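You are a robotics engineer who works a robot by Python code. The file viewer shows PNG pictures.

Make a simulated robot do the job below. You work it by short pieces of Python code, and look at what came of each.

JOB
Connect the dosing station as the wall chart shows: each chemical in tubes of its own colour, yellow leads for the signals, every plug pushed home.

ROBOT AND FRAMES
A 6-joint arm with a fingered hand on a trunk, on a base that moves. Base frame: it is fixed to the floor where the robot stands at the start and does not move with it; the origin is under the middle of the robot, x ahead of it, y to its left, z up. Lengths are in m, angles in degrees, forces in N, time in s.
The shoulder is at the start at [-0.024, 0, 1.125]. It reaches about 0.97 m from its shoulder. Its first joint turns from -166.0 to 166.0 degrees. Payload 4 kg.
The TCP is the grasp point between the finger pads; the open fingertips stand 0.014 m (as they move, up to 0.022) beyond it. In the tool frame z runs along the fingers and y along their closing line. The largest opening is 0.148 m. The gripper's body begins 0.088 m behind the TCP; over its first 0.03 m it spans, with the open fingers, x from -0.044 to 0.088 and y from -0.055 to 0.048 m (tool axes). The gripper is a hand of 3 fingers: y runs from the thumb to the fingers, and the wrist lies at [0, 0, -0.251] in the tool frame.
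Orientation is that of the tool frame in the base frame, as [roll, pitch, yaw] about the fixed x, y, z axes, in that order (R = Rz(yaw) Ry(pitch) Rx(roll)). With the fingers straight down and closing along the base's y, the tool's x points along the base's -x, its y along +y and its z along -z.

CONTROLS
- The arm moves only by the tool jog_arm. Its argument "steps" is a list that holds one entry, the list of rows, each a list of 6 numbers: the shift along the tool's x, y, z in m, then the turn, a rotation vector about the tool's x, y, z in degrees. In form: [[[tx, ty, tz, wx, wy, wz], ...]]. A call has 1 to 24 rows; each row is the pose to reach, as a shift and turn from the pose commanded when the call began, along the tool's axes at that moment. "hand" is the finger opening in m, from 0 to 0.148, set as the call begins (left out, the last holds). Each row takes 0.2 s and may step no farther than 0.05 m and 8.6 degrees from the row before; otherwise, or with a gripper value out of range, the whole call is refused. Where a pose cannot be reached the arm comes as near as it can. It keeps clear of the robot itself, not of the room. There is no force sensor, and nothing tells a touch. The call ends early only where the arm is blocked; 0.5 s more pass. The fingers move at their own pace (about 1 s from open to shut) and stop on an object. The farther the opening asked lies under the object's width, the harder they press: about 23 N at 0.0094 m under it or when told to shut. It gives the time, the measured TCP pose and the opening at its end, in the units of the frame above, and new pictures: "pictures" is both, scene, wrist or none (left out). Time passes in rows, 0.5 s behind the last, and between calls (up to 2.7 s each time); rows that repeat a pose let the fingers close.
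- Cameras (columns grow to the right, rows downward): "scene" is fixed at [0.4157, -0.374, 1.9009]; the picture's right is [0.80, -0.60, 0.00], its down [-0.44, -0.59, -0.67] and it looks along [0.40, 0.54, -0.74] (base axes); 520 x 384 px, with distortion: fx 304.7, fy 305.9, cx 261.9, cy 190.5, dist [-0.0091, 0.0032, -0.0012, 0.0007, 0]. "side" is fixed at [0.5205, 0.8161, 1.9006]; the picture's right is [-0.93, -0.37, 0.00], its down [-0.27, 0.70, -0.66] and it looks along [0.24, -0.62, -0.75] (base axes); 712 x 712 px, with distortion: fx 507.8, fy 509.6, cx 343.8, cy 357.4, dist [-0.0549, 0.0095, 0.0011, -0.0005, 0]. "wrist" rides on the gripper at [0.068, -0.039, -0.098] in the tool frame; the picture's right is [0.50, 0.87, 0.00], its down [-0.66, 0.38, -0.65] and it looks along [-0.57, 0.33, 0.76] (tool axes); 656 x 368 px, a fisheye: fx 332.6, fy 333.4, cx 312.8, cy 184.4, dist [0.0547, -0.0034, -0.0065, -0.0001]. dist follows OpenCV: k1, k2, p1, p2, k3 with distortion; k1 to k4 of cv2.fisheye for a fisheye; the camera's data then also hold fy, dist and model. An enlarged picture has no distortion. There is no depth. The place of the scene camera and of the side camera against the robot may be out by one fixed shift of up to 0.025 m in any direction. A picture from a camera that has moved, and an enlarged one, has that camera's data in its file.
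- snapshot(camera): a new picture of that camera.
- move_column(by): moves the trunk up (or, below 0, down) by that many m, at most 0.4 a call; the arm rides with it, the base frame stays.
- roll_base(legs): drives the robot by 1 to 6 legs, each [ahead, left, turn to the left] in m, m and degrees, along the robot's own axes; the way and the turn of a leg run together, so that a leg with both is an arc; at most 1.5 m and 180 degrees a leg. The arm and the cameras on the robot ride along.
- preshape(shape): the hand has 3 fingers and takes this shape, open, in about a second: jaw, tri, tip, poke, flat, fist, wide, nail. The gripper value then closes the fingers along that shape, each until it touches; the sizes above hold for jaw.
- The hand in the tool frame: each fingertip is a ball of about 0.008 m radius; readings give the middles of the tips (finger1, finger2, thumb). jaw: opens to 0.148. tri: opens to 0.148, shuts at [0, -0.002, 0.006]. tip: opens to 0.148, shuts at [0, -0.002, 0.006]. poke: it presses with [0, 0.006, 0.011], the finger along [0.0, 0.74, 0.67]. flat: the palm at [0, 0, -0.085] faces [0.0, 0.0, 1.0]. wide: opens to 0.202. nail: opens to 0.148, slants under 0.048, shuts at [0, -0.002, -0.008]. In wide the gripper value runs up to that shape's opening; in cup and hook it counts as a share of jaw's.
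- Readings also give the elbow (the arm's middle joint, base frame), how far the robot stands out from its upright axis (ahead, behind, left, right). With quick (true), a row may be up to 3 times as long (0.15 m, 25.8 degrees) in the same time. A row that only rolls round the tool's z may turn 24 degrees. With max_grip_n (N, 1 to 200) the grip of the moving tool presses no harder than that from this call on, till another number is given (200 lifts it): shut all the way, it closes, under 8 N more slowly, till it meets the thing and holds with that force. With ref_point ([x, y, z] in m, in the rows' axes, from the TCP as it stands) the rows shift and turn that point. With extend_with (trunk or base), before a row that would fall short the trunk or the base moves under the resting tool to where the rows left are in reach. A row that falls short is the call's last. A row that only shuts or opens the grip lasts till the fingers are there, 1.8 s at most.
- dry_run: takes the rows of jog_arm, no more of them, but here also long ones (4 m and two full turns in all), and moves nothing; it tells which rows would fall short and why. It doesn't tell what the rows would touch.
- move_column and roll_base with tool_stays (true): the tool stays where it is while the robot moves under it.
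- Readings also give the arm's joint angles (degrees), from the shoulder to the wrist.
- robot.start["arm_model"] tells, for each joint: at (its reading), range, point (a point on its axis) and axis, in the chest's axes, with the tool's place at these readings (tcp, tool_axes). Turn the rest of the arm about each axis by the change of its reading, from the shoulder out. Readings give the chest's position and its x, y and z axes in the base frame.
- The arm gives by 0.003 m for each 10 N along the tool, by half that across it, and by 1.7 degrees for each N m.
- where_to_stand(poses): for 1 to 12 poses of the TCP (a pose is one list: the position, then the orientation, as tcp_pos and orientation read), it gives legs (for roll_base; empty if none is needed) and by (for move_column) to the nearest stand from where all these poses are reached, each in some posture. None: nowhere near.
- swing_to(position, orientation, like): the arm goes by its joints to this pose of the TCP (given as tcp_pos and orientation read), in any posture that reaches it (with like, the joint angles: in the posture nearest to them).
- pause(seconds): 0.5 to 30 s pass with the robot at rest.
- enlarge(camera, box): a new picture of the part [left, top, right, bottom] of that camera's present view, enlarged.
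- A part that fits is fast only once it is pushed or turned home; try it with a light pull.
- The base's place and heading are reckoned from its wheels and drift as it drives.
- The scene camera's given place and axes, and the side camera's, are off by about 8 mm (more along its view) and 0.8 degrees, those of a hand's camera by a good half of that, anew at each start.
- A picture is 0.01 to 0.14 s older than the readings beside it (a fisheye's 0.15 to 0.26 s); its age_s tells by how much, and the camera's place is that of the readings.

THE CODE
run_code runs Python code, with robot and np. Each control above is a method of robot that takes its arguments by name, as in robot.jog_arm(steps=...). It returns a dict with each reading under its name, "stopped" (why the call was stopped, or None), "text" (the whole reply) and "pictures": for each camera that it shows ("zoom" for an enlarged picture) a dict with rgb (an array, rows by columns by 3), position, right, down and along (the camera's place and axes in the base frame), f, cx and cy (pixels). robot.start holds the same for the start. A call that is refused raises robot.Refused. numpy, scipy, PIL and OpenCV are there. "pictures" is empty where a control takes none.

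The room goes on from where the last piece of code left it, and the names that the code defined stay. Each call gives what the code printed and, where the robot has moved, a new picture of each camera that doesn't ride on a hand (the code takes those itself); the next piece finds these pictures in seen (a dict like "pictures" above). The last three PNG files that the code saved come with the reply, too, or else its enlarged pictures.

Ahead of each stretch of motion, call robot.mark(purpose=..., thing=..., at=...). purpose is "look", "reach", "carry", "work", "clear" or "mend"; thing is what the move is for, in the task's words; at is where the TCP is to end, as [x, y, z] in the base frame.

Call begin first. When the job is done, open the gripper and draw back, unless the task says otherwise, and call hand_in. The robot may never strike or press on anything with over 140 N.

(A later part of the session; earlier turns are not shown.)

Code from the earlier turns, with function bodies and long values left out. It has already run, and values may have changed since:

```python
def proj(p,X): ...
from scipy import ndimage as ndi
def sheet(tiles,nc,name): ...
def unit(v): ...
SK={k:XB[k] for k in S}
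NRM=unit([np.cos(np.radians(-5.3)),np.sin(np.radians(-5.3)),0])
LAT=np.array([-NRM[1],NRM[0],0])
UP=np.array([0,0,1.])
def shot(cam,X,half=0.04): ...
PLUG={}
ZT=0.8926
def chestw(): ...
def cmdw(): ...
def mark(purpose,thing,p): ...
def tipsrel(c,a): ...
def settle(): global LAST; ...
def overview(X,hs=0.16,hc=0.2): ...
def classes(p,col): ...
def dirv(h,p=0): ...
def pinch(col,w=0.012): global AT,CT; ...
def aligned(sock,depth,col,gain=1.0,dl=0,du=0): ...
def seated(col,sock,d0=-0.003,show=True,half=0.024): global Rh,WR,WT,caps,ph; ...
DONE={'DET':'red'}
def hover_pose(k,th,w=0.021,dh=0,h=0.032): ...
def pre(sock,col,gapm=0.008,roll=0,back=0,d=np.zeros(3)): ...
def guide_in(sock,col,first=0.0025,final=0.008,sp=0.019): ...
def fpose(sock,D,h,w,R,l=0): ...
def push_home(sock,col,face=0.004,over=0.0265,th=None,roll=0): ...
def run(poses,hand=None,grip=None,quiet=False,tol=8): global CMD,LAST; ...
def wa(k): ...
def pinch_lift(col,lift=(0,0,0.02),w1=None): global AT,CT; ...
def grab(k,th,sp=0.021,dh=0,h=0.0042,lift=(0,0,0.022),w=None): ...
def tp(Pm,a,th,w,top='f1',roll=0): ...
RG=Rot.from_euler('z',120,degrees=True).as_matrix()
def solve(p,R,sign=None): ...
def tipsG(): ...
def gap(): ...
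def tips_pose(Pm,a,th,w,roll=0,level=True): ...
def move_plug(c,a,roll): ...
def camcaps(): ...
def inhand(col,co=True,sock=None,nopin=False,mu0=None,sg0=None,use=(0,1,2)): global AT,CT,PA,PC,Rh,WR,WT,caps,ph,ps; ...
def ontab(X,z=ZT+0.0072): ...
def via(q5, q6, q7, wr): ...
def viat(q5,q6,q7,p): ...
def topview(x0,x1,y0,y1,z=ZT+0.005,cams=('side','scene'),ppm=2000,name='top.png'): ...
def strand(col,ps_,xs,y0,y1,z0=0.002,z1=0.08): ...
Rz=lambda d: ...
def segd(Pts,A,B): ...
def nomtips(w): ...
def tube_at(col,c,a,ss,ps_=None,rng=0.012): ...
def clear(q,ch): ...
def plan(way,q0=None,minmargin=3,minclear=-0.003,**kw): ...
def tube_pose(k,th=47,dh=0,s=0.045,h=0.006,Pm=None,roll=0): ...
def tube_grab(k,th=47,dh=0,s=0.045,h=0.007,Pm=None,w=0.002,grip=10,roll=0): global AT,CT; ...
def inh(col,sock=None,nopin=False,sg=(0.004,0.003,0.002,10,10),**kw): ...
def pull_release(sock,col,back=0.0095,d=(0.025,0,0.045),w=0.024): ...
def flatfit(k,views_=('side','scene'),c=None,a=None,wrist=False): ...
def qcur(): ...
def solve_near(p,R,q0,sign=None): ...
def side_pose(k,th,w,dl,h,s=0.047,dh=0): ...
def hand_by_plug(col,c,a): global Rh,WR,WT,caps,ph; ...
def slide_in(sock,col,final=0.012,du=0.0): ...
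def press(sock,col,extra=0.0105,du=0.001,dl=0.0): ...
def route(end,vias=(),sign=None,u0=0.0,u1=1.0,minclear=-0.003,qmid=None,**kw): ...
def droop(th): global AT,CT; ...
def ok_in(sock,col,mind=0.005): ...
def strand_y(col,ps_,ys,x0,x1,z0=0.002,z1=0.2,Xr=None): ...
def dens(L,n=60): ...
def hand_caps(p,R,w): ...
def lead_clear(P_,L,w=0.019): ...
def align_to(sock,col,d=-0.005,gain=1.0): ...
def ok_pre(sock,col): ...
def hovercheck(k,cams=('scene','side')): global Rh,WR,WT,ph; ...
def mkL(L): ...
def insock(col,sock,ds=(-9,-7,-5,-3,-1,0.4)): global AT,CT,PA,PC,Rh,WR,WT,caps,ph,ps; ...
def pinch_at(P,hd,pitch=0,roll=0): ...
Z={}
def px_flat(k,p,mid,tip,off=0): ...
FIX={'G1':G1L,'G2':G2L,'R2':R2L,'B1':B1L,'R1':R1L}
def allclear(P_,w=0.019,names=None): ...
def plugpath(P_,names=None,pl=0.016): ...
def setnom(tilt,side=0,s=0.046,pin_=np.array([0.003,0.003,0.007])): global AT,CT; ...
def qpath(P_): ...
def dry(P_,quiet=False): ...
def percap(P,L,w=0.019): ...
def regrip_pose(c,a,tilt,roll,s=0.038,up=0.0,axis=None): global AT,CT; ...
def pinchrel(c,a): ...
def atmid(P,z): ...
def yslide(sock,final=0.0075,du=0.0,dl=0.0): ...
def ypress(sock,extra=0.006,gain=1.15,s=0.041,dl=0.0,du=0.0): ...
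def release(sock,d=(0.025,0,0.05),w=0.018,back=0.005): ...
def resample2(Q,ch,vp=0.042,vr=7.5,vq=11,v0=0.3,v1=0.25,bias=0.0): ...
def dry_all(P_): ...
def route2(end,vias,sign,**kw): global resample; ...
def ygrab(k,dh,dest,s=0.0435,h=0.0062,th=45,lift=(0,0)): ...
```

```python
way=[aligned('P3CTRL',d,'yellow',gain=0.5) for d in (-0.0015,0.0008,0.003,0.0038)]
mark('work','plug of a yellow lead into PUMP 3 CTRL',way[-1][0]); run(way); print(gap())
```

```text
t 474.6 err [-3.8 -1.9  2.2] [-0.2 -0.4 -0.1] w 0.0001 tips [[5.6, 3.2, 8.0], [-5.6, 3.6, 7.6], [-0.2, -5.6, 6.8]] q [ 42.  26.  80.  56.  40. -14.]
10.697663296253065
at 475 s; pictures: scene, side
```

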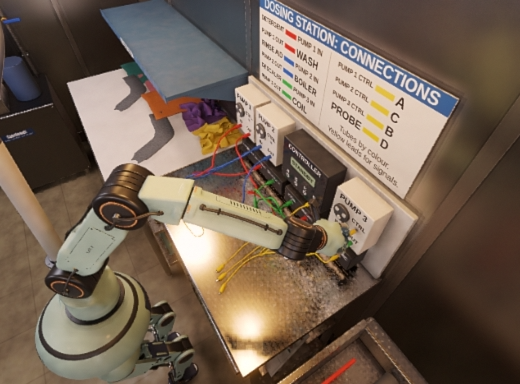

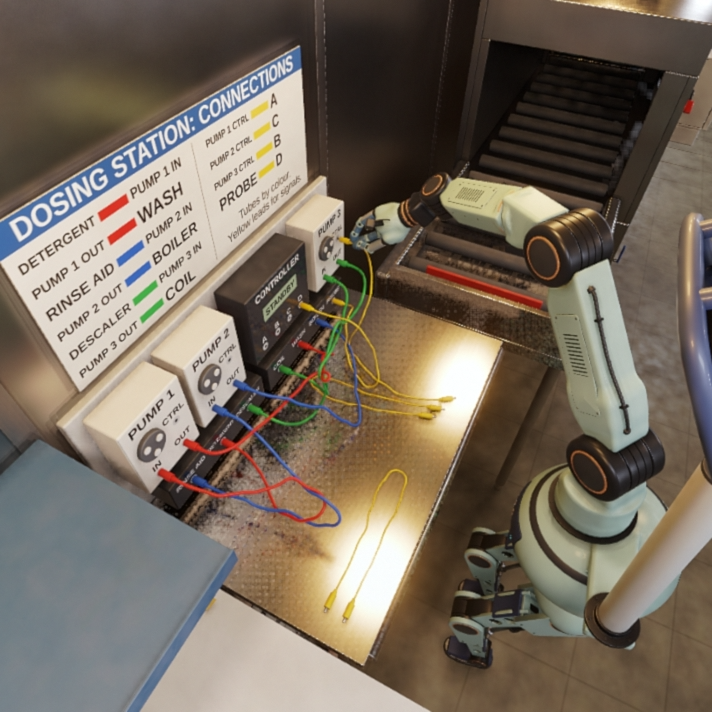

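```python
insock('yellow','P3CTRL',ds=(-10,-8.5,-7,-5.5,-4)); tipsrel(PC,PA)
```

```text
P3CTRL face [-7.43  0.21  0.33] yaw -1.5 pitch 0.0 [(79, 0.96), (122, 0.8)] pinch behind face 49.3 gap 10.7 hand-cmd [-3.6 -2.2  2.2]
f1 over table 260.9 along -42.5 lat -1.2 up 10.4 dist 10.5
f2 over table 254.1 along -48.6 lat -7.7 up 3.6 dist 8.5
th over table 254.6 along -49.9 lat 2.9 up 4.1 dist 5.0
at 475 s; pictures: fit.png
```

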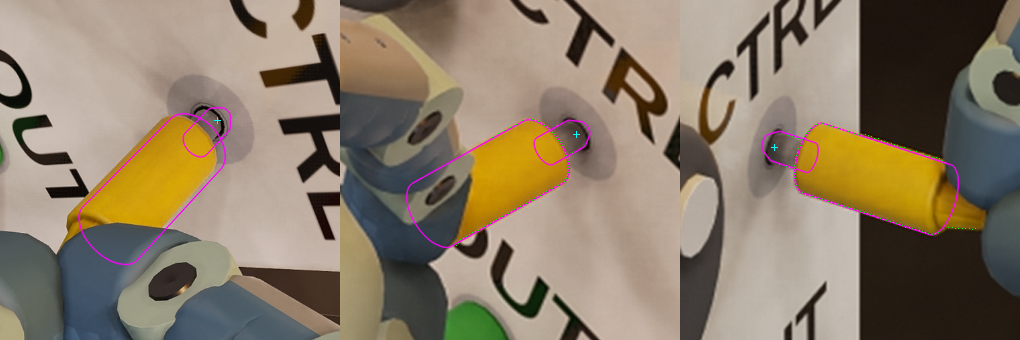

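```python
p,R=cmdw(); off=-LAT*0.001
rows=[(p+off*min(1,d/0.004)+NRM*d,R) for d in (0.002,0.0055,0.0095,0.0135,0.017,0.019)]
mark('work','plug of a yellow lead into PUMP 3 CTRL',rows[-1][0]); run(rows,tol=14); print(gap())
```

```text
t 476.3 err [-9.6 -1.2  4.4] [-0.2 -0.1 -0. ] w 0.0001 tips [[4.6, 2.3, 7.9], [-6.7, 2.5, 8.3], [-0.5, -7.2, 6.9]] q [ 41.  28.  76.  54.  40. -10.]
11.596982366115764
at 476 s; pictures: scene, side
```

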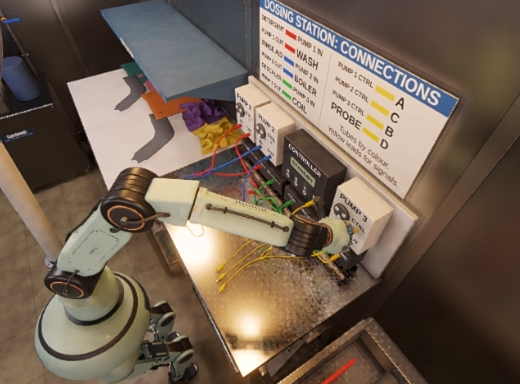

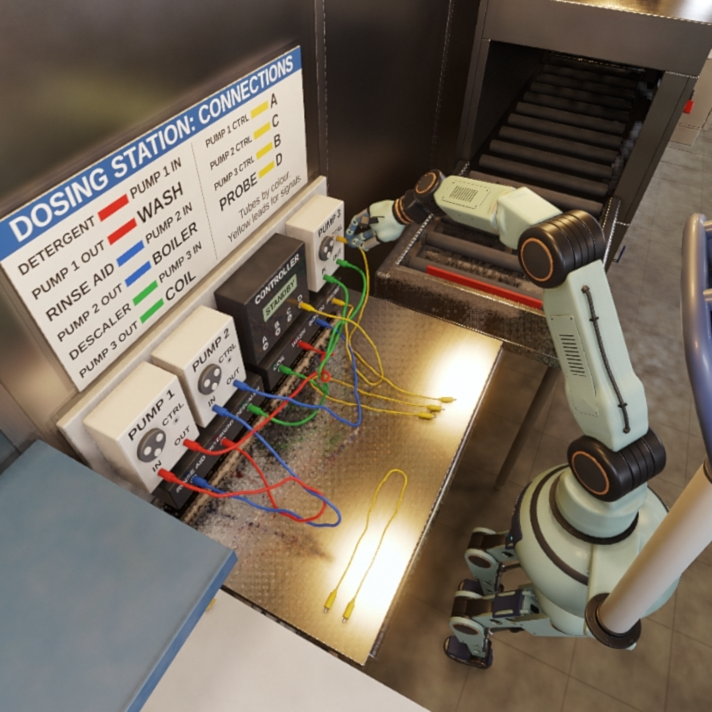

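```python
insock('yellow','P3CTRL',ds=(-6,-4.5,-3,-1.5,0.4)); tipsrel(PC,PA)
```

```text
P3CTRL face [0.48 0.14 0.21] yaw -0.8 pitch -0.2 [(56, 0.96), (103, 0.9)] pinch behind face 44.7 gap 11.6 hand-cmd [-9.5 -2.1  4.3]
f1 over table 262.1 along -38.3 lat -1.2 up 11.6 dist 11.7
f2 over table 254.6 along -44.0 lat -7.4 up 4.1 dist 8.5
th over table 255.9 along -45.4 lat 4.0 up 5.4 dist 6.7
at 476 s; pictures: fit.png
```

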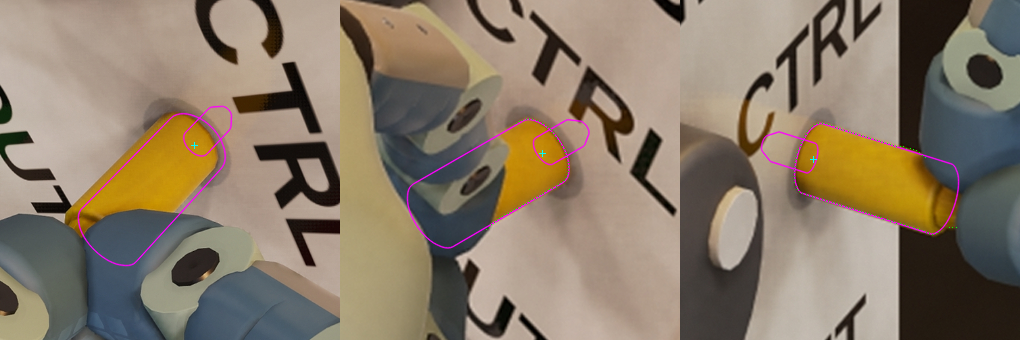

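```python
pull_release('P3CTRL','yellow',back=0.009,d=(0.04,0.005,0.035),w=0.018)
```

```text
t 477.3 err [-3.8 -2.1  1.8] [-0.2 -0.4 -0.2] w 0.0001 tips [[4.6, 2.3, 7.9], [-5.8, 1.8, 8.3], [0.6, -5.5, 6.5]] q [ 41.  28.  78.  55.  40. -12.]
t 479.4 err [-0.8 -0.2  2.8] [-0.  -0.4 -0.2] w 0.0175 tips [[13.5, 8.0, 6.0], [-14.8, 8.5, 5.8], [0.4, -17.6, 6.1]] q [ 44.  21.  84.  55.  42. -12.]
at 479 s; pictures: scene, side
```

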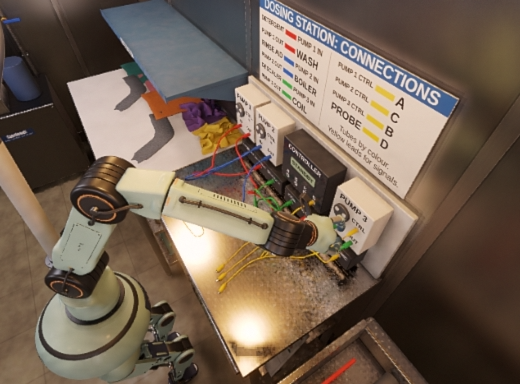

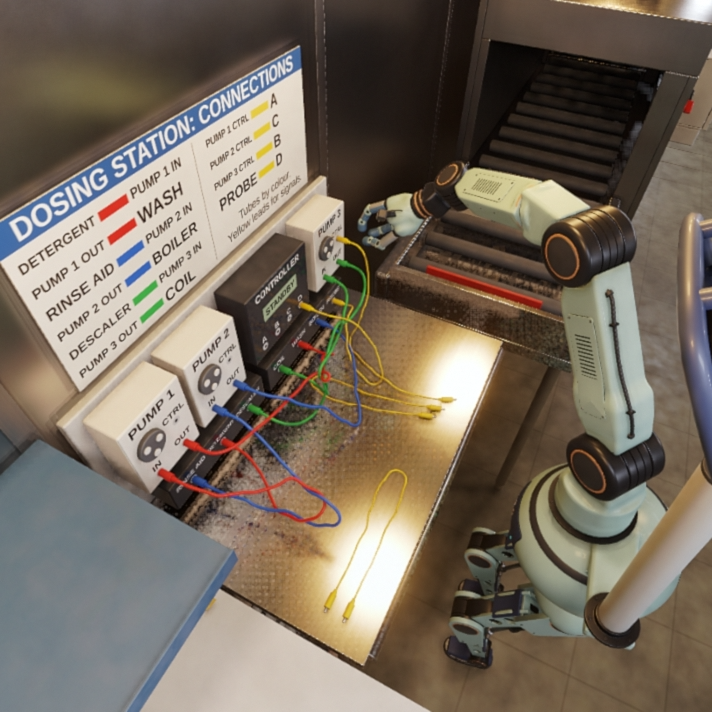

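```python
seated('yellow','P3CTRL',0); DONE['P3CTRL']='Y3a'
overview(np.array([0.71,0.05,0.92]),hs=0.18,hc=0.2)
```

```text
P3CTRL face [ 0.34  0.12 -0.01] yaw -1.3 pitch 1.1 [(125, 0.84), (128, 0.72)]
at 479 s; pictures: seat.png, v.png
```

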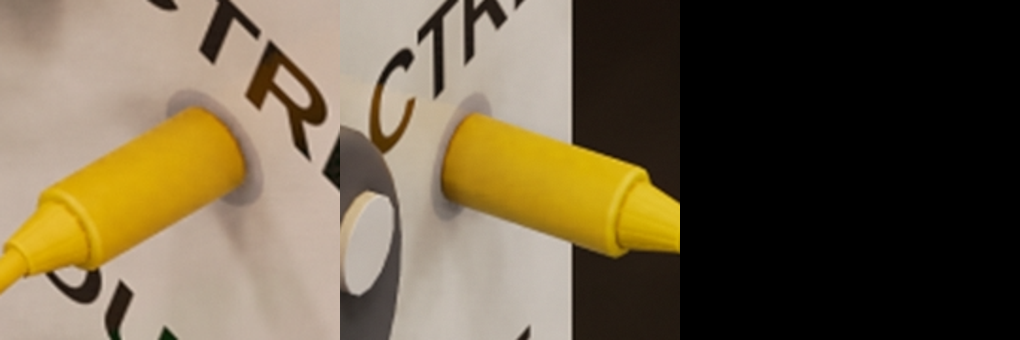

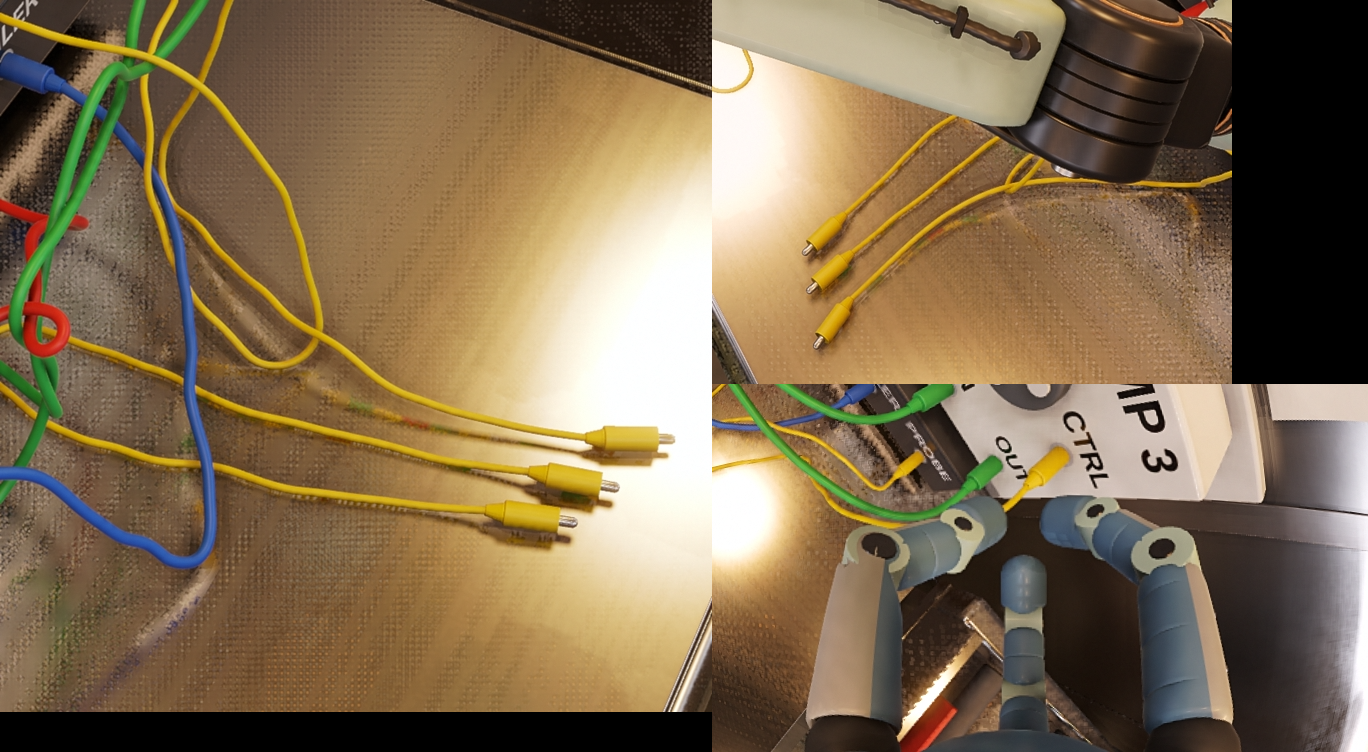

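```python
for k,(m,t) in {'Y4b':((530,516),(577,522)),'Y4a':((574,481),(619,487)),'Y3b':((632,438),(675,439))}.items():
    c,a=px_flat(k,Z['a'],m,t); flatfit(k,('side','scene'),c,a)
def cordprofile(k,ss=(0.040,0.045,0.050,0.055,0.065,0.08)):
    c,a=PLUG[k]; a=unit(a*[1,1,0]); l=np.cross(UP,a); Xc=c-0.05*a
    ps_=[shot('side',Xc,0.045),shot('scene',Xc,0.055)]
    DT=[ndi.distance_transform_edt(classes(p,'yellow')[0])/(p['f']/np.linalg.norm(Xc-p['position']))*1000 for p in ps_]; out=[]
    for s_ in ss:
        ll,zz=np.meshgrid(np.arange(-0.012,0.012,0.0002),np.arange(0.001,0.018,0.0002)); Pt=(c-s_*a)*[1,1,0]+ll.ravel()[:,None]*l+(ZT+zz.ravel())[:,None]*UP
        v=np.min([ndi.map_coordinates(D,proj(p,Pt)[:,::-1].T,order=1) for D,p in zip(DT,ps_)],0); m=v>v.max()*0.8
        out.append((round(s_*1e3),round(float(ll.ravel()[m].mean()*1e3),1),round(float(zz.ravel()[m].mean()*1e3),1),round(float(v.max()),1)))
    print(k,'(behind,left,height,radius)',out)
for k in ('Y4b','Y4a','Y3b'): cordprofile(k)
```

```text
Y4b [0.5885 0.0955 0.8988] heading -168.2 pitch -0.1 [(170, 0.82), (139, 0.76)]
Y4a [0.5747 0.0669 0.8989] heading -171.6 pitch 0.2 [(170, 0.64), (128, 0.41)]
Y3b [0.5558 0.0286 0.8988] heading -158.8 pitch -0.1 [(167, 0.87), (145, 0.64)]
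Y4b (behind,left,height,radius) [(40, -0.3, 5.5, 1.9), (45, -0.4, 4.9, 1.9), (50, -0.4, 4.2, 2.1), (55, -0.6, 3.7, 1.9), (65, -0.7, 2.9, 2.0), (80, -0.6, 2.4, 1.9)]
Y4a (behind,left,height,radius) [(40, -0.1, 5.5, 1.9), (45, -0.1, 4.9, 1.9), (50, -0.1, 4.2, 2.0), (55, -0.0, 3.7, 1.9), (65, 2.2, 6.6, 2.1), (80, -0.2, 2.2, 2.1)]
Y3b (behind,left,height,radius) [(40, 1.2, 6.1, 1.7), (45, 2.2, 6.0, 1.7), (50, 3.3, 5.8, 1.7), (55, 4.3, 5.4, 1.8), (65, 6.1, 5.8, 1.8), (80, 9.4, 6.8, 1.9)]
at 479 s; pictures: 2862_zoom.png, 2863_zoom.png, 2864_zoom.png
```

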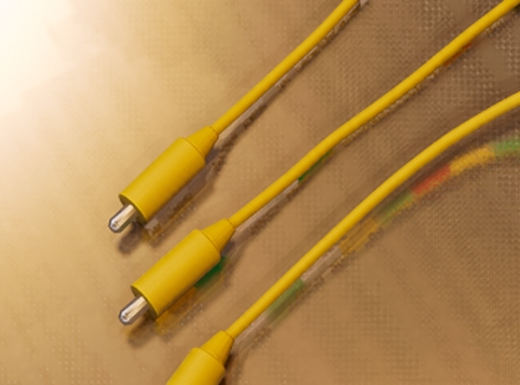

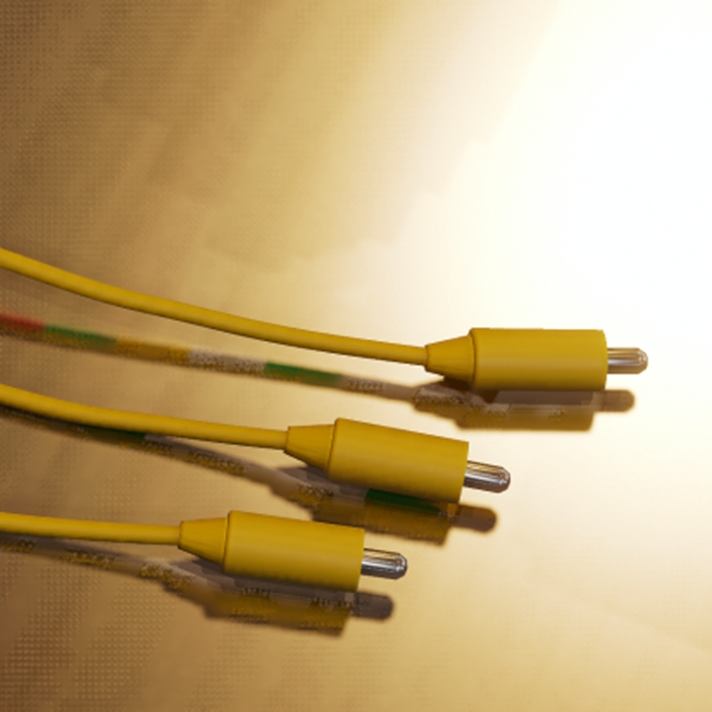

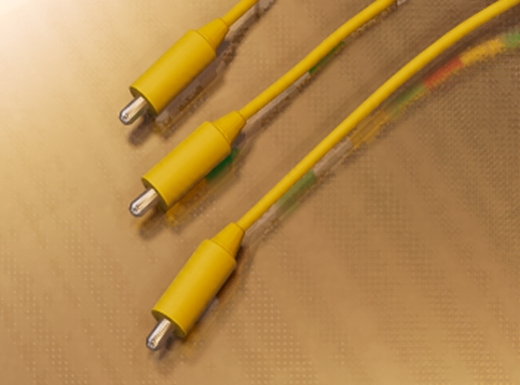

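```python
def plugpts(k):
    c,a=PLUG[k]; a=unit(a*[1,1,0]); S=np.arange(0.003,0.11,0.002)
    R_=np.where(S<0.024,0.00625,np.where(S<0.036,0.0045-(S-0.026)*0.22,0.0021)); Pn=c-S[:,None]*a
    Pn[:,2]=ZT+np.interp(S,[0,0.036,0.045,0.055,0.08],[0.00625,0.00625,0.0049,0.0037,0.0022]); return Pn,R_
def nbclear(P,k,w):
    L,R_=plugpts(k); o=[]
    for i,(a_,b_,r) in enumerate(hand_caps(P[0],P[1],w)[:9]):
        d=b_-a_; t=np.clip((L-a_)@d/(d@d),0,1); o.append((np.linalg.norm(L-(a_+t[:,None]*d),axis=1)-R_-r).min()*1000)
    return np.round(o).astype(int).tolist()
c,a=PLUG['Y3b']; Pm3=c-0.044*a+0.002*np.cross(UP,a)
setnom(47)
for w in (0.012,0.017):
  for dh in (-22,-12,0):
    g=tube_pose('Y3b',46,dh,h=0.0085,Pm=Pm3); print(w,dh,nbclear(g,'Y4a',w),np.degrees(solve(g[0],g[1],1)).round(0))
for dh in (-22,-12): allclear([tube_pose('Y3b',46,dh,h=0.0085,Pm=Pm3)],0.014,['G2','R2'])
overview(np.array([0.78,0.02,1.0]),hs=0.16,hc=0.2)
X=np.array([0.77,0.03,0.97]); strand('yellow',[Z['a'],Z['b']],np.arange(0.68,0.84,0.015),-0.03,0.075,0.003,0.21)
```

```text
0.012 -22 [12, 27, 58, -9, -10, 9, 24, 38, 65] [  19.   43.   92.  -11.   83. -133.]
0.012 -12 [15, 28, 58, -12, -11, 13, 24, 37, 58] [  16.   41.   95.  -17.   80. -137.]
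0.012 0 [17, 31, 59, -14, -11, 18, 23, 34, 48] [  12.   39.   99.  -23.   76. -140.]
0.017 -22 [13, 28, 58, -11, -11, 9, 26, 41, 65] [  19.   43.   92.  -11.   83. -133.]
0.017 -12 [16, 30, 58, -13, -11, 13, 26, 39, 58] [  16.   41.   95.  -17.   80. -137.]
0.017 0 [19, 32, 59, -16, -10, 18, 25, 36, 48] [  12.   39.   99.  -23.   76. -140.]
G2: -7/10
R2: 77/10
G2: 1/10
R2: 53/10
0.68 [(0.0527, 10.8, 2.2), (0.0738, 17.6, 1.7), (0.068, 30.8, 2.2)]
0.695 [(0.051, 13.2, 2.2), (0.0673, 36.1, 2.1)]
0.71 [(0.0471, 17.9, 2.2), (0.0651, 43.8, 2.1)]
0.725 [(0.0423, 21.0, 2.2), (0.0636, 49.9, 2.5)]
0.74 [(0.0448, 5.3, 2.2), (0.0366, 18.7, 2.3), (0.042, 25.8, 1.8), (0.0727, 31.4, 2.2), (0.0286, 34.8, 2.1), (0.0347, 48.2, 2.0), (0.0624, 53.8, 2.1)]
0.755 [(0.0544, 3.6, 2.3), (0.0329, 21.7, 2.2), (0.0423, 36.3, 2.1), (0.0101, 50.5, 2.0), (0.02, 69.3, 1.5)]
0.77 [(0.0543, 9.2, 1.9), (0.0211, 18.8, 1.9), (-0.0078, 61.0, 2.1)]
0.785 [(0.0118, 15.7, 1.6)]
0.8 []
0.815 []
0.83 [(-0.0222, 9.1, 1.8)]
at 479 s; pictures: v.png
```

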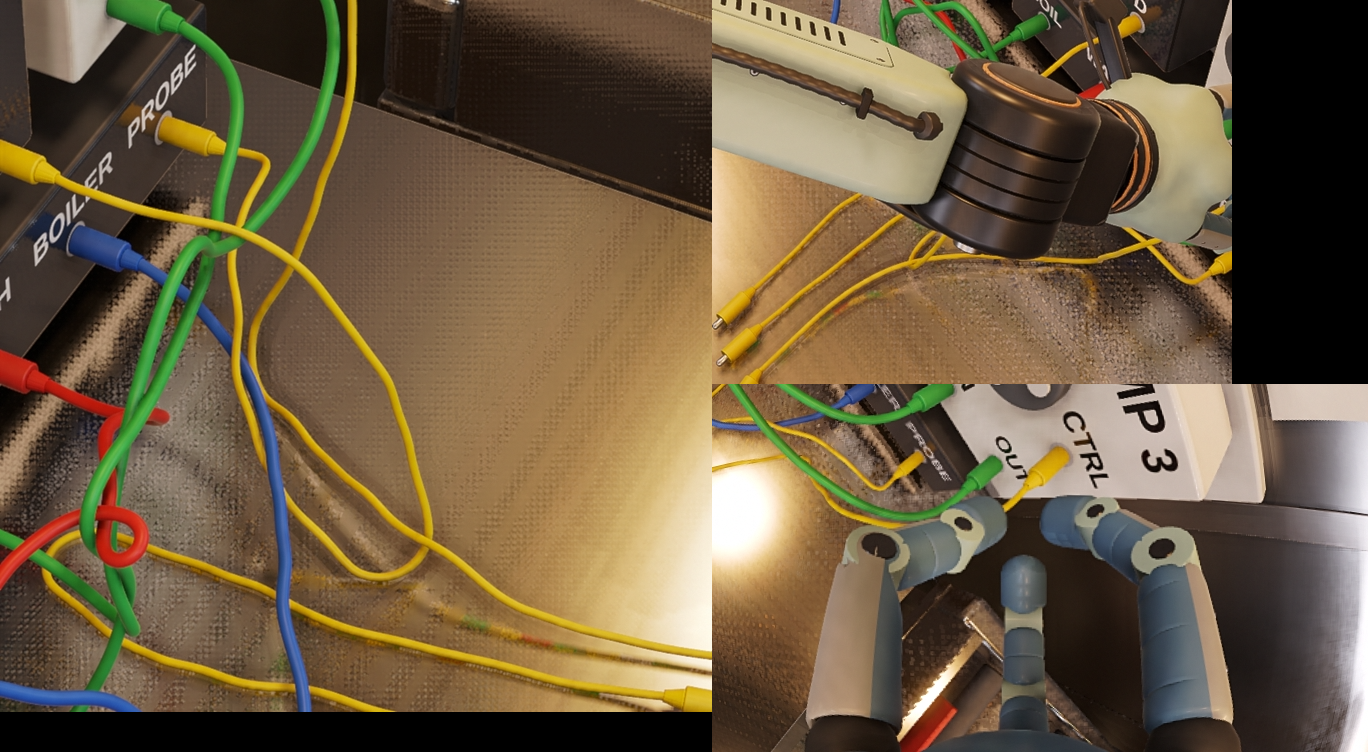

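```python
print(PLUG)
print(qcur(), cmdw())
```

```text
{'R1a': (array([0.9562, 0.3514, 0.9013]), array([ 0.8358, -0.5418, -0.0889])), 'R1b': (array([0.9799, 0.4895, 0.9001]), array([ 0.9718, -0.2006, -0.1242])), 'B1a': (array([0.744 , 0.2984, 0.9002]), array([-0.7864, -0.6105, -0.0942])), 'B1b': (array([0.8241, 0.3226, 0.8998]), array([ 0.0656, -0.9978,  0.0067])), 'B2a': (array([0.6799, 0.2155, 0.8998]), array([ 0.4632, -0.8852,  0.0429])), 'B2b': (array([0.6048, 0.1429, 0.8998]), array([-0.5422, -0.8402,  0.0075])), 'Y1a': (array([0.6518, 0.5762, 0.8998]), array([ 0.0527,  0.9976, -0.0453])), 'Y1b': (array([0.6142, 0.5785, 0.9   ]), array([0.0637, 0.9979, 0.0123])), 'G1a': (array([0.945 , 0.1998, 0.8998]), array([ 0.8535,  0.5208, -0.0173])), 'G1b': (array([0.8736, 0.1798, 0.8998]), array([0.8133, 0.5819, 0.0004])), 'G2a': (array([ 0.803 , -0.1123,  0.9002]), array([ 0.362 , -0.9135, -0.1854])), 'G2b': (array([ 0.7843, -0.1072,  0.9008]), array([ 0.2667, -0.9633, -0.0293])), 'R2a': (array([ 0.6087, -0.1224,  0.8999]), array([-0.5739, -0.8189,  0.0003])), 'R2b': (array([ 0.5599, -0.0681,  0.9   ]), array([-0.8426, -0.5386,  0.0032])), 'Y2a': (array([0.796 , 0.177 , 0.8989]), array([-0.123 ,  0.9802,  0.1553])), 'Y2b': (array([0.6738, 0.1872, 0.8989]), array([-0.5655,  0.8232, -0.0506])), 'Y3a': (array([0.5862, 0.0032, 0.8989]), array([-0.9883, -0.1528,  0.0025])), 'Y3b': (array([0.5558, 0.0286, 0.8988]), array([-0.9323, -0.3618, -0.0017])), 'Y4a': (array([0.5747, 0.0669, 0.8989]), array([-0.9891, -0.1469,  0.0041])), 'Y4b': (array([0.5885, 0.0955, 0.8988]), array([-0.9789, -0.2044, -0.0009]))}
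[ 0.7591  0.3688  1.4473  0.9443  0.7429 -0.2045] (array([ 0.8471, -0.1422,  1.1868]), array([[ 0.5968,  0.2968,  0.7455],
       [ 0.4758, -0.879 , -0.0308],
       [ 0.6462,  0.3731, -0.6658]]))
at 479 s; pictures: none, as the robot has not moved
```

```python
overview(np.array([0.70,0.08,0.93]),0.25,0.25)
```

```text
at 479 s; pictures: v.png
```

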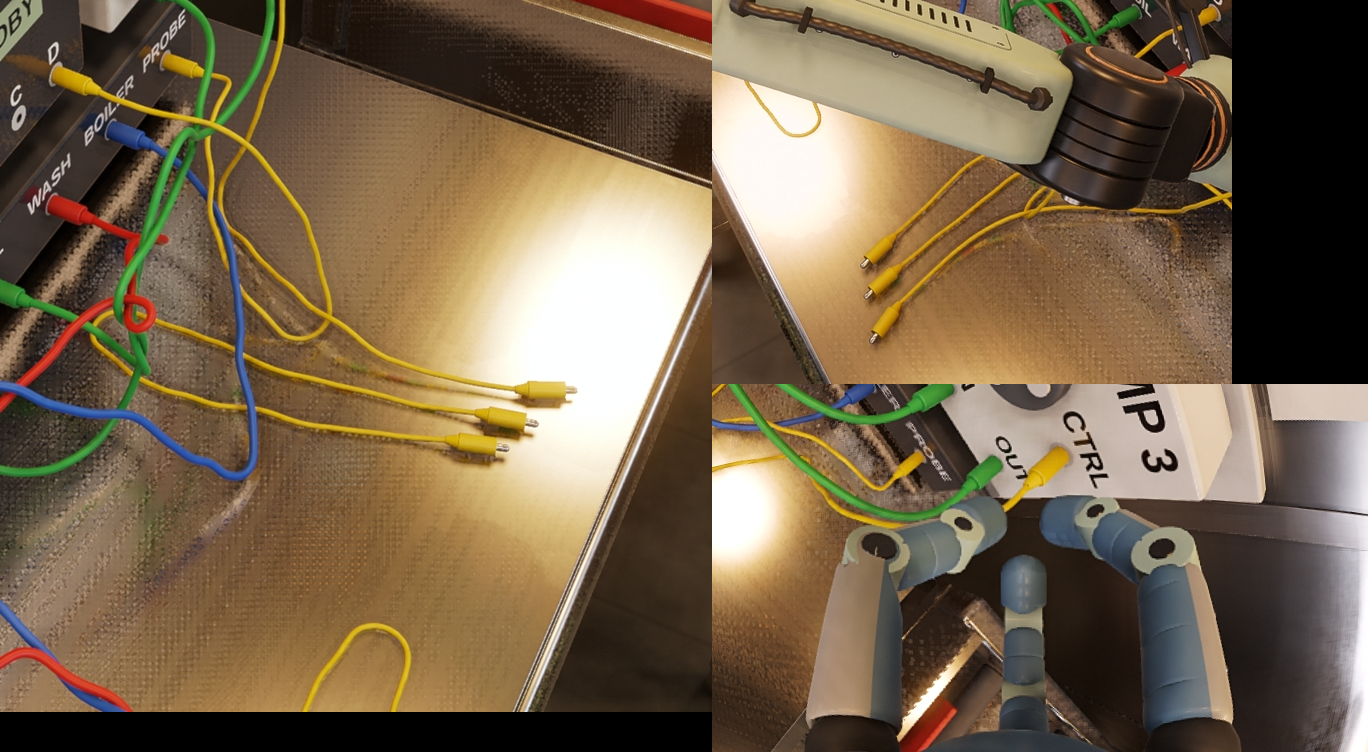

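```python
print(RG)
for k,nb in (('Y4b','Y4a'),('Y4a','Y3b'),('Y3b','Y4a')):
    for dh in (-15,0,15):
        P=tube_pose(k,45,dh,s=0.043,h=0.0075)
        print(k,dh,nbclear(P,nb,0.016), [np.degrees(solve_near(*P,qcur(),sg)).round().tolist() for sg in (1,)])
setnom(50,s=0.0435)
for so in ('C','B','A','P2CTRL','P1CTRL'):
    for roll in (-15,0,15):
        e=pre(so,'yellow',0.0,roll); o=[]
        for sg in (1,-1):
            try: q=solve_near(*e,qcur(),sg); o.append((np.degrees(q).round().astype(int).tolist(),round(clear(q,chestw())[0],3)))
            except Exception as ex: o.append(str(ex))
        print(so,roll,o)
```

```text
[[-0.5   -0.866  0.   ]
 [ 0.866 -0.5    0.   ]
 [ 0.     0.     1.   ]]
Y4b -15 [23, 35, 64, 30, 40, 51, -7, -6, 17] [[13.0, 44.0, 88.0, -6.0, 85.0, -128.0]]
Y4b 0 [20, 32, 64, 31, 45, 62, -5, -5, 11] [[8.0, 42.0, 91.0, -13.0, 82.0, -133.0]]
Y4b 15 [16, 30, 63, 31, 48, 72, -2, -2, 10] [[4.0, 40.0, 96.0, -21.0, 78.0, -138.0]]
Y4a -15 [20, 35, 63, 18, 24, 34, -11, 2, 31] [[17.0, 43.0, 89.0, -6.0, 85.0, -129.0]]
Y4a 0 [17, 32, 63, 21, 31, 44, -11, 0, 25] [[13.0, 42.0, 92.0, -14.0, 81.0, -134.0]]
Y4a 15 [14, 30, 62, 22, 36, 53, -10, -3, 19] [[8.0, 40.0, 97.0, -22.0, 77.0, -139.0]]
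Y3b -15 [13, 27, 57, -14, -11, 12, 24, 37, 58] [[17.0, 41.0, 95.0, -15.0, 80.0, -136.0]]
Y3b 0 [16, 30, 57, -18, -10, 19, 23, 34, 46] [[12.0, 38.0, 100.0, -23.0, 75.0, -140.0]]
Y3b 15 [20, 33, 58, -17, -10, 22, 21, 28, 33] [[8.0, 36.0, 107.0, -31.0, 69.0, -143.0]]
C -15 ['loop of ufunc does not support argument 0 of type NoneType which has no callable degrees method', ([9, 17, 109, 50, -7, -3], np.float64(0.048))]
C 0 [([15, 17, 108, 103, 9, -48], np.float64(0.048)), ([15, 17, 108, -77, -9, 132], np.float64(0.048))]
C 15 [([20, 19, 106, 93, 23, -30], np.float64(0.048)), ([20, 19, 106, -87, -23, 150], np.float64(0.048))]
B -15 [([3, 17, 109, -111, 12, 161], np.float64(0.048)), ([3, 17, 109, 69, -12, -19], np.float64(0.048))]
B 0 [([8, 16, 109, 130, 4, -72], np.float64(0.048)), ([8, 16, 109, -50, -4, 109], np.float64(0.048))]
B 15 [([14, 17, 109, 100, 18, -33], np.float64(0.048)), ([14, 17, 108, -80, -18, 147], np.float64(0.048))]
A -15 [([-4, 17, 108, -100, 17, 154], np.float64(0.048)), ([-4, 17, 108, 80, -17, -26], np.float64(0.048))]
A 0 [([2, 16, 109, -139, 3, -159], np.float64(0.048)), ([2, 16, 109, 41, -3, 21], np.float64(0.048))]
A 15 [([8, 17, 109, 109, 13, -39], np.float64(0.048)), ([8, 17, 109, -71, -13, 141], np.float64(0.048))]
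P2CTRL -15 [([-18, 16, 98, -68, 30, 127], np.float64(0.048)), ([-17, 16, 98, 112, -30, -53], np.float64(0.048))]
P2CTRL 0 [([-13, 14, 100, -55, 18, 124], np.float64(0.048)), ([-12, 14, 100, 124, -18, -56], np.float64(0.048))]
P2CTRL 15 [([-7, 12, 103, -5, 6, 83], np.float64(0.048)), 'loop of ufunc does not support argument 0 of type NoneType which has no callable degrees method']
P1CTRL -15 [([-33, 28, 78, -63, 46, 127], np.float64(0.013)), ([-33, 28, 78, 117, -46, -53], np.float64(0.013))]
P1CTRL 0 [([-29, 24, 84, -58, 34, 134], np.float64(0.041)), ([-29, 24, 84, 122, -34, -46], np.float64(0.041))]
P1CTRL 15 [([-25, 21, 90, -55, 19, 142], np.float64(0.048)), ([-25, 21, 90, 124, -19, -38], np.float64(0.048))]
at 479 s; pictures: none, as the robot has not moved
```

```python
tl=flatfit('Y4b')+flatfit('Y4a')+flatfit('Y3b'); sheet(tl,6,'fit.png')
cordprofile('Y4b',(0.038,0.040,0.043,0.046,0.05,0.06))
for so in 'ABCD': print(so,SK[so])
print({k:np.round(v[::max(1,len(v)//8)],3).tolist() for k,v in FIX.items() if k in('G2','G1','Y2D','R2')})
setnom(47); hov=tube_pose('Y4b',45,10,s=0.043,h=0.04); print(hov[0],np.degrees(solve_near(*hov,qcur(),1)).round())
P_=route(hov,[(0.76,-0.10,1.19),(0.68,0.0,1.08),(0.645,0.085,0.98)],sign=1,u0=0.0,u1=0.9,vp=.04,vr=8.0)
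allclear(P_,0.018); print(dry(P_))
```

```text
Y4b [0.5885 0.0955 0.8988] heading -168.2 pitch -0.0 [(170, 0.83), (140, 0.76)]
Y4a [0.5747 0.0669 0.8989] heading -171.6 pitch 0.2 [(171, 0.64), (128, 0.43)]
Y3b [0.5558 0.0286 0.8988] heading -158.8 pitch -0.1 [(167, 0.87), (145, 0.63)]
Y4b (behind,left,height,radius) [(38, -0.3, 5.8, 1.9), (40, -0.3, 5.5, 1.9), (43, -0.4, 4.9, 2.0), (46, -0.5, 4.7, 1.9), (50, -0.5, 4.2, 2.0), (60, -0.7, 3.4, 2.1)]
A [0.9639 0.1786 1.0726]
B [0.9592 0.1289 1.0727]
C [0.9547 0.0791 1.0727]
D [0.95   0.0293 1.0727]
{'G1': [[0.904, -0.081, 1.073], [0.869, -0.056, 1.069], [0.856, -0.025, 1.067], [0.84, 0.034, 1.067], [0.827, 0.105, 1.073], [0.82, 0.176, 1.08], [0.827, 0.187, 0.993], [0.856, 0.218, 0.942], [0.908, 0.265, 0.951]], 'G2': [[0.898, -0.151, 1.073], [0.842, -0.119, 1.068], [0.822, -0.049, 1.06], [0.826, 0.021, 1.076], [0.823, 0.061, 1.106], [0.824, 0.102, 1.116], [0.833, 0.142, 1.063], [0.839, 0.168, 0.973]], 'R2': [[0.916, 0.052, 0.958], [0.868, 0.081, 0.977], [0.853, 0.137, 1.021], [0.828, 0.172, 1.06], [0.831, 0.205, 1.068], [0.844, 0.247, 1.065], [0.851, 0.299, 1.065], [0.869, 0.391, 1.067], [0.921, 0.448, 1.071]], 'Y2D': [[0.914, 0.033, 1.073], [0.882, 0.037, 1.08], [0.852, 0.04, 1.086], [0.825, 0.04, 1.089], [0.804, 0.04, 1.068], [0.786, 0.04, 1.032], [0.788, 0.046, 0.991], [0.796, 0.051, 0.951], [0.82, 0.054, 0.915]]}
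[0.6309 0.1045 0.9404] [   5.   37.   95.  -19.   82. -138.]
rows 31 min clear 0.053 table0 at 30 margin 33 min|q6| 44 end q [   5.   37.   95.  -19.   82. -138.]
(0.826 -0.134 1.188 h1 p-1 r-3) (0.750 -0.092 1.188 h27 p-18 r-21) (0.715 -0.054 1.152 h61 p-37 r-18) (0.690 -0.017 1.101 h108 p-44 r-4) (0.670 0.021 1.057 h154 p-35 r8) (0.654 0.065 1.008 h-172 p-16 r8) (0.631 0.104 0.940 h-158 p-2 r0) (0.631 0.104 0.940 h-158 p-2 r0)
G1: 116/6 124/6 133/6 141/6 145/0 146/0 145/0 144/0 143/0 141/0 140/0 137/3 133/3 127/4 121/4 117/4 113/5 107/5 102/5 99/5 98/5 99/5 97/9 86/9 74/9 61/9 48/9 32/10 14/10 -0/10 -9/10
G2: 95/6 102/6 109/6 115/6 121/6 126/6 126/0 124/0 120/0 117/0 114/3 109/3 105/3 99/4 94/4 91/4 89/4 86/5 82/5 81/5 85/5 81/9 71/9 61/9 49/9 37/10 25/10 17/10 12/10 9/10 8/10
R2: 266/7 267/6 268/6 269/6 270/6 263/0 254/1 244/1 235/1 227/1 220/1 214/1 210/1 206/1 205/1 200/4 190/4 179/5 166/5 155/5 146/5 138/5 134/5 125/9 111/9 94/9 75/9 55/10 32/10 15/10 6/10
B1: 475/12 470/12 466/12 464/12 463/12 463/12 458/1 449/1 441/1 433/1 426/1 419/1 413/2 407/2 402/2 397/2 393/2 390/2 378/5 364/5 351/5 338/5 325/5 313/5 297/9 276/10 249/10 223/10 200/10 185/10 178/10
R1: 519/12 505/12 493/12 483/12 476/12 471/12 467/12 464/12 462/12 456/2 444/2 433/2 423/2 414/2 407/2 400/2 394/2 390/2 385/2 381/5 365/5 349/5 334/5 320/5 306/5 291/9 272/9 254/9 236/10 223/10 216/10
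B2: 232/6 235/6 238/6 241/6 244/6 246/6 245/6 240/0 233/0 225/0 218/0 211/0 204/0 194/3 185/3 176/3 168/3 160/4 151/4 143/4 136/4 129/4 123/4 117/4 112/5 105/5 99/5 93/5 77/9 63/9 56/9
Y2: 211/6 217/6 223/6 229/6 234/6 237/6 238/6 235/0 230/0 225/0 219/3 212/3 205/3 198/3 191/3 185/3 178/4 172/4 169/4 168/4 168/4 170/4 173/5 175/8 165/8 157/8 152/8 151/8 154/9 153/9 153/9
Y2D: 157/8 155/7 156/6 155/6 155/6 150/0 143/0 136/0 129/0 123/0 119/0 116/0 114/0 111/3 103/4 94/4 86/4 78/5 71/5 66/5 64/5 65/5 69/9 62/9 56/9 53/9 52/9 54/9 58/9 61/9 60/12
every row is in reach
(True, 'every row is in reach')
at 479 s; pictures: scene, side, fit.png
```

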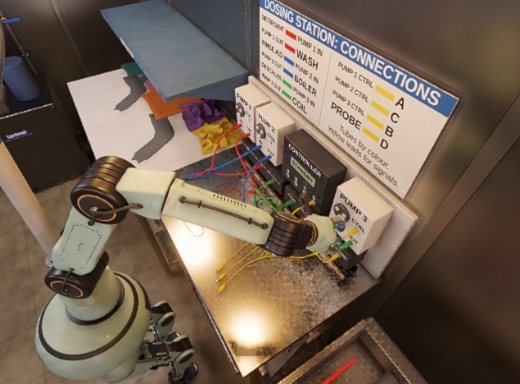

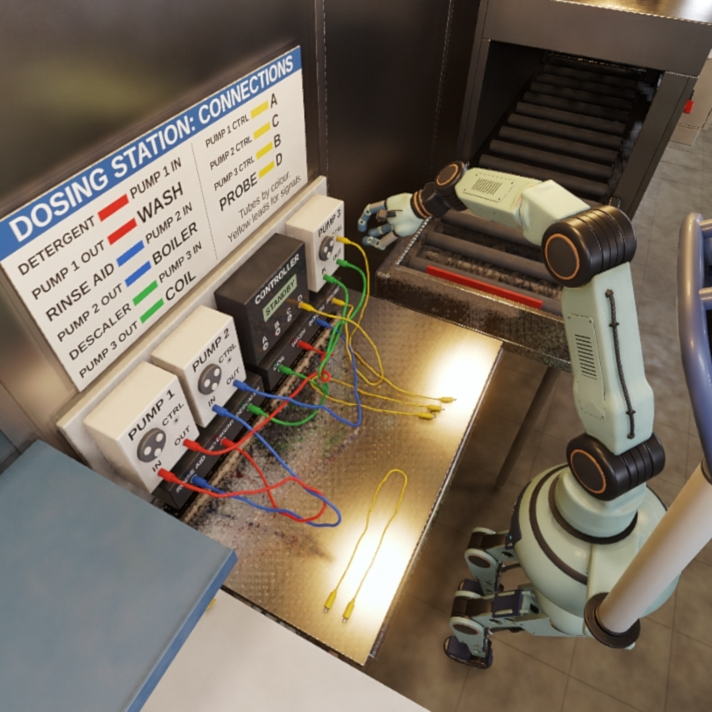

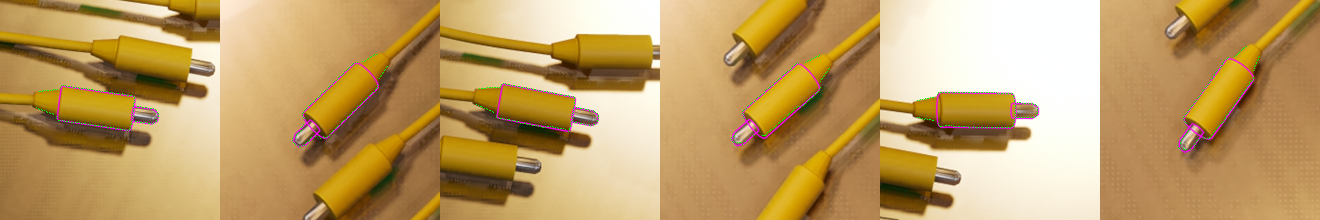

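```python
for th in (45,49):
  for dh in (0,10,18,25):
    P=tube_pose('Y4b',th,dh,s=0.043,h=0.0075); print(th,dh,nbclear(P,'Y4a',0.016),(P[0]-0.251*P[1][:,2]).round(3),end=' ')
    for n in ('G1','G2','R2','B2'): print(n,end=' '); 
    print()
    allclear([P],0.016,('G1','G2','R2','B2'))
```

```text
45 0 [20, 32, 64, 31, 45, 62, -5, -5, 11] [0.805 0.141 1.085] G1 G2 R2 B2 
G1: -33/10
G2: -26/10
R2: -8/10
B2: 27/9
45 10 [17, 31, 63, 31, 48, 69, -3, -3, 9] [0.796 0.17  1.085] G1 G2 R2 B2 
G1: -27/10
G2: -3/10
R2: -17/10
B2: 29/9
45 18 [16, 30, 63, 31, 49, 73, -1, -1, 11] [0.785 0.193 1.085] G1 G2 R2 B2 
G1: -14/10
G2: 19/10
R2: -13/10
B2: 31/9
45 25 [14, 29, 63, 30, 49, 76, 2, 2, 15] [0.773 0.211 1.085] G1 G2 R2 B2 
G1: 5/10
G2: 40/10
R2: 1/10
B2: 33/10
49 0 [20, 34, 65, 31, 45, 62, -6, -6, 8] [0.817 0.143 1.073] G1 G2 R2 B2 
G1: -45/10
G2: -38/10
R2: -25/10
B2: 19/9
49 10 [18, 33, 65, 31, 47, 68, -4, -4, 7] [0.807 0.175 1.073] G1 G2 R2 B2 
G1: -38/10
G2: -11/10
R2: -34/10
B2: 20/9
49 18 [17, 32, 65, 31, 48, 73, -1, -2, 9] [0.796 0.199 1.073] G1 G2 R2 B2 
G1: -22/10
G2: 15/10
R2: -27/10
B2: 23/9
49 25 [16, 31, 65, 30, 49, 76, 2, 1, 13] [0.783 0.218 1.073] G1 G2 R2 B2 
G1: -0/10
G2: 37/10
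R2: -7/10
B2: 17/10
at 479 s; pictures: none, as the robot has not moved
```

```python
P=tube_pose('Y4b',41,14,s=0.043,h=0.0075); print(nbclear(P,'Y4a',0.016)); allclear([P],0.016,('G1','G2','R2','B2','Y2D'))
setnom(43); hov=tube_pose('Y4b',41,14,s=0.043,h=0.04)
P_=route(hov,[(0.76,-0.10,1.18),(0.685,-0.005,1.075),(0.643,0.082,0.98)],sign=1,u0=0.0,u1=0.92,vp=.04,vr=8.0)
allclear(P_,0.018,('G1','G2','R2','B2','Y2D')); ok=dry(P_); print(ok)
```

```text
[15, 28, 61, 31, 48, 72, -1, -1, 13]
G1: -8/10
G2: 16/10
R2: 1/10
B2: 38/9
Y2D: 59/12
rows 31 min clear 0.053 table0 at 30 margin 32 min|q6| 44 end q [   5.   34.   99.  -20.   77. -140.]
(0.826 -0.134 1.186 h1 p3 r-3) (0.751 -0.092 1.177 h29 p-15 r-20) (0.717 -0.054 1.138 h63 p-34 r-18) (0.692 -0.017 1.089 h109 p-41 r-4) (0.671 0.021 1.048 h155 p-33 r7) (0.651 0.065 1.002 h-170 p-15 r8) (0.630 0.104 0.940 h-154 p-2 r0) (0.630 0.104 0.940 h-154 p-2 r0)
G1: 115/6 121/6 128/6 135/0 137/0 137/0 136/0 134/0 133/0 132/0 132/0 129/3 125/4 119/4 115/4 111/4 107/5 102/5 99/5 97/5 98/5 101/5 98/9 89/9 80/9 69/9 58/9 46/10 32/10 19/10 10/10
G2: 93/6 98/6 103/6 108/6 113/6 116/0 115/0 112/0 109/0 106/0 103/3 99/3 96/3 90/4 86/4 84/4 83/4 81/5 79/5 81/5 86/5 82/9 74/9 66/9 58/9 48/10 39/10 33/10 30/10 27/10 26/10
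R2: 265/7 264/6 263/6 263/6 264/6 257/1 247/1 237/1 228/1 220/1 213/1 207/1 203/1 201/1 200/1 196/4 186/4 174/5 162/5 152/5 144/5 138/5 135/5 127/9 114/9 99/9 83/9 65/10 47/10 31/10 22/10
B2: 230/6 232/6 233/6 234/6 236/6 236/6 234/0 227/0 220/0 212/0 205/0 198/0 191/0 182/3 174/3 166/3 159/3 151/4 143/4 136/4 129/4 124/4 119/4 115/4 111/4 106/5 101/5 96/8 86/8 73/9 65/9
Y2D: 156/8 153/7 153/7 151/6 150/6 143/0 135/0 127/0 120/1 114/1 110/1 109/0 107/0 105/3 97/4 88/4 80/4 73/5 66/5 63/5 62/5 65/5 71/5 66/9 63/9 61/9 61/9 63/9 66/9 69/12 65/12
every row is in reach
(True, 'every row is in reach')
at 479 s; pictures: scene, side
```

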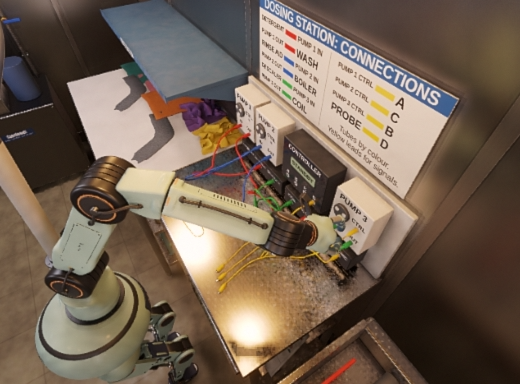

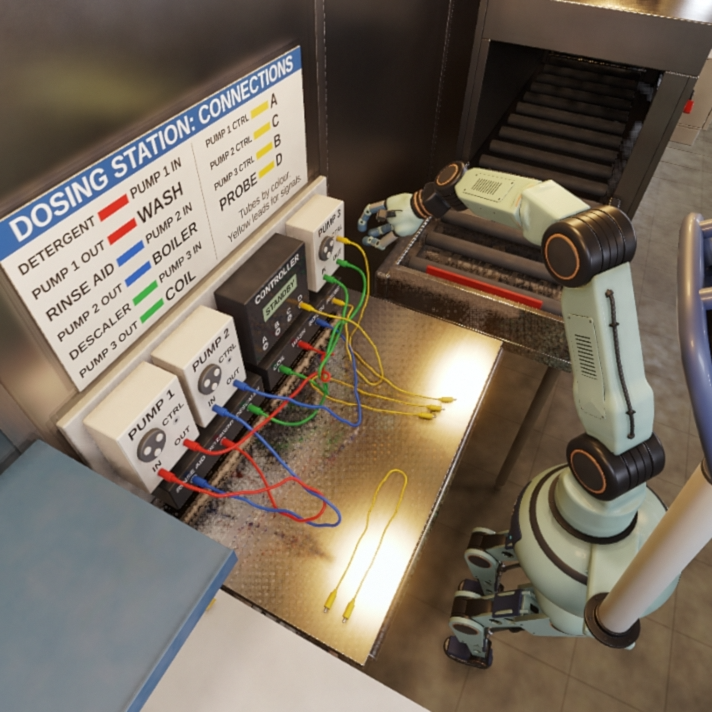

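```python
mark('reach','plug of a yellow lead (for socket C)',P[0])
run(P_,hand=0.017)
hovercheck('Y4b')
```

```text
t 483.1 err [-2.9 -1.4  0.2] [ 0.2 -0.6  0.1] w 0.0171 tips [[13.5, 8.0, 6.0], [-14.3, 8.9, 5.6], [0.4, -17.6, 6.1]] q [ 33.  13.  96.  10.  63. -91.]
t 486.5 err [ 0.1 -0.8 -1.2] [ 0.1 -0.3 -0.3] w 0.0171 tips [[13.5, 8.0, 6.0], [-14.3, 8.9, 5.6], [0.4, -17.6, 6.1]] q [   5.   34.   99.  -20.   77. -140.]
socks 0 true-cmd [ 0.1 -0.8 -1.2]
f1 over table 52.3 along -27.4 lat 4.4 up 46.0 dist 46.2
f2 over table 37.2 along -41.6 lat -14.1 up 30.9 dist 34.0
th over table 36.5 along -48.8 lat 15.3 up 30.2 dist 33.8
at 487 s; pictures: scene, side, fit.png
```

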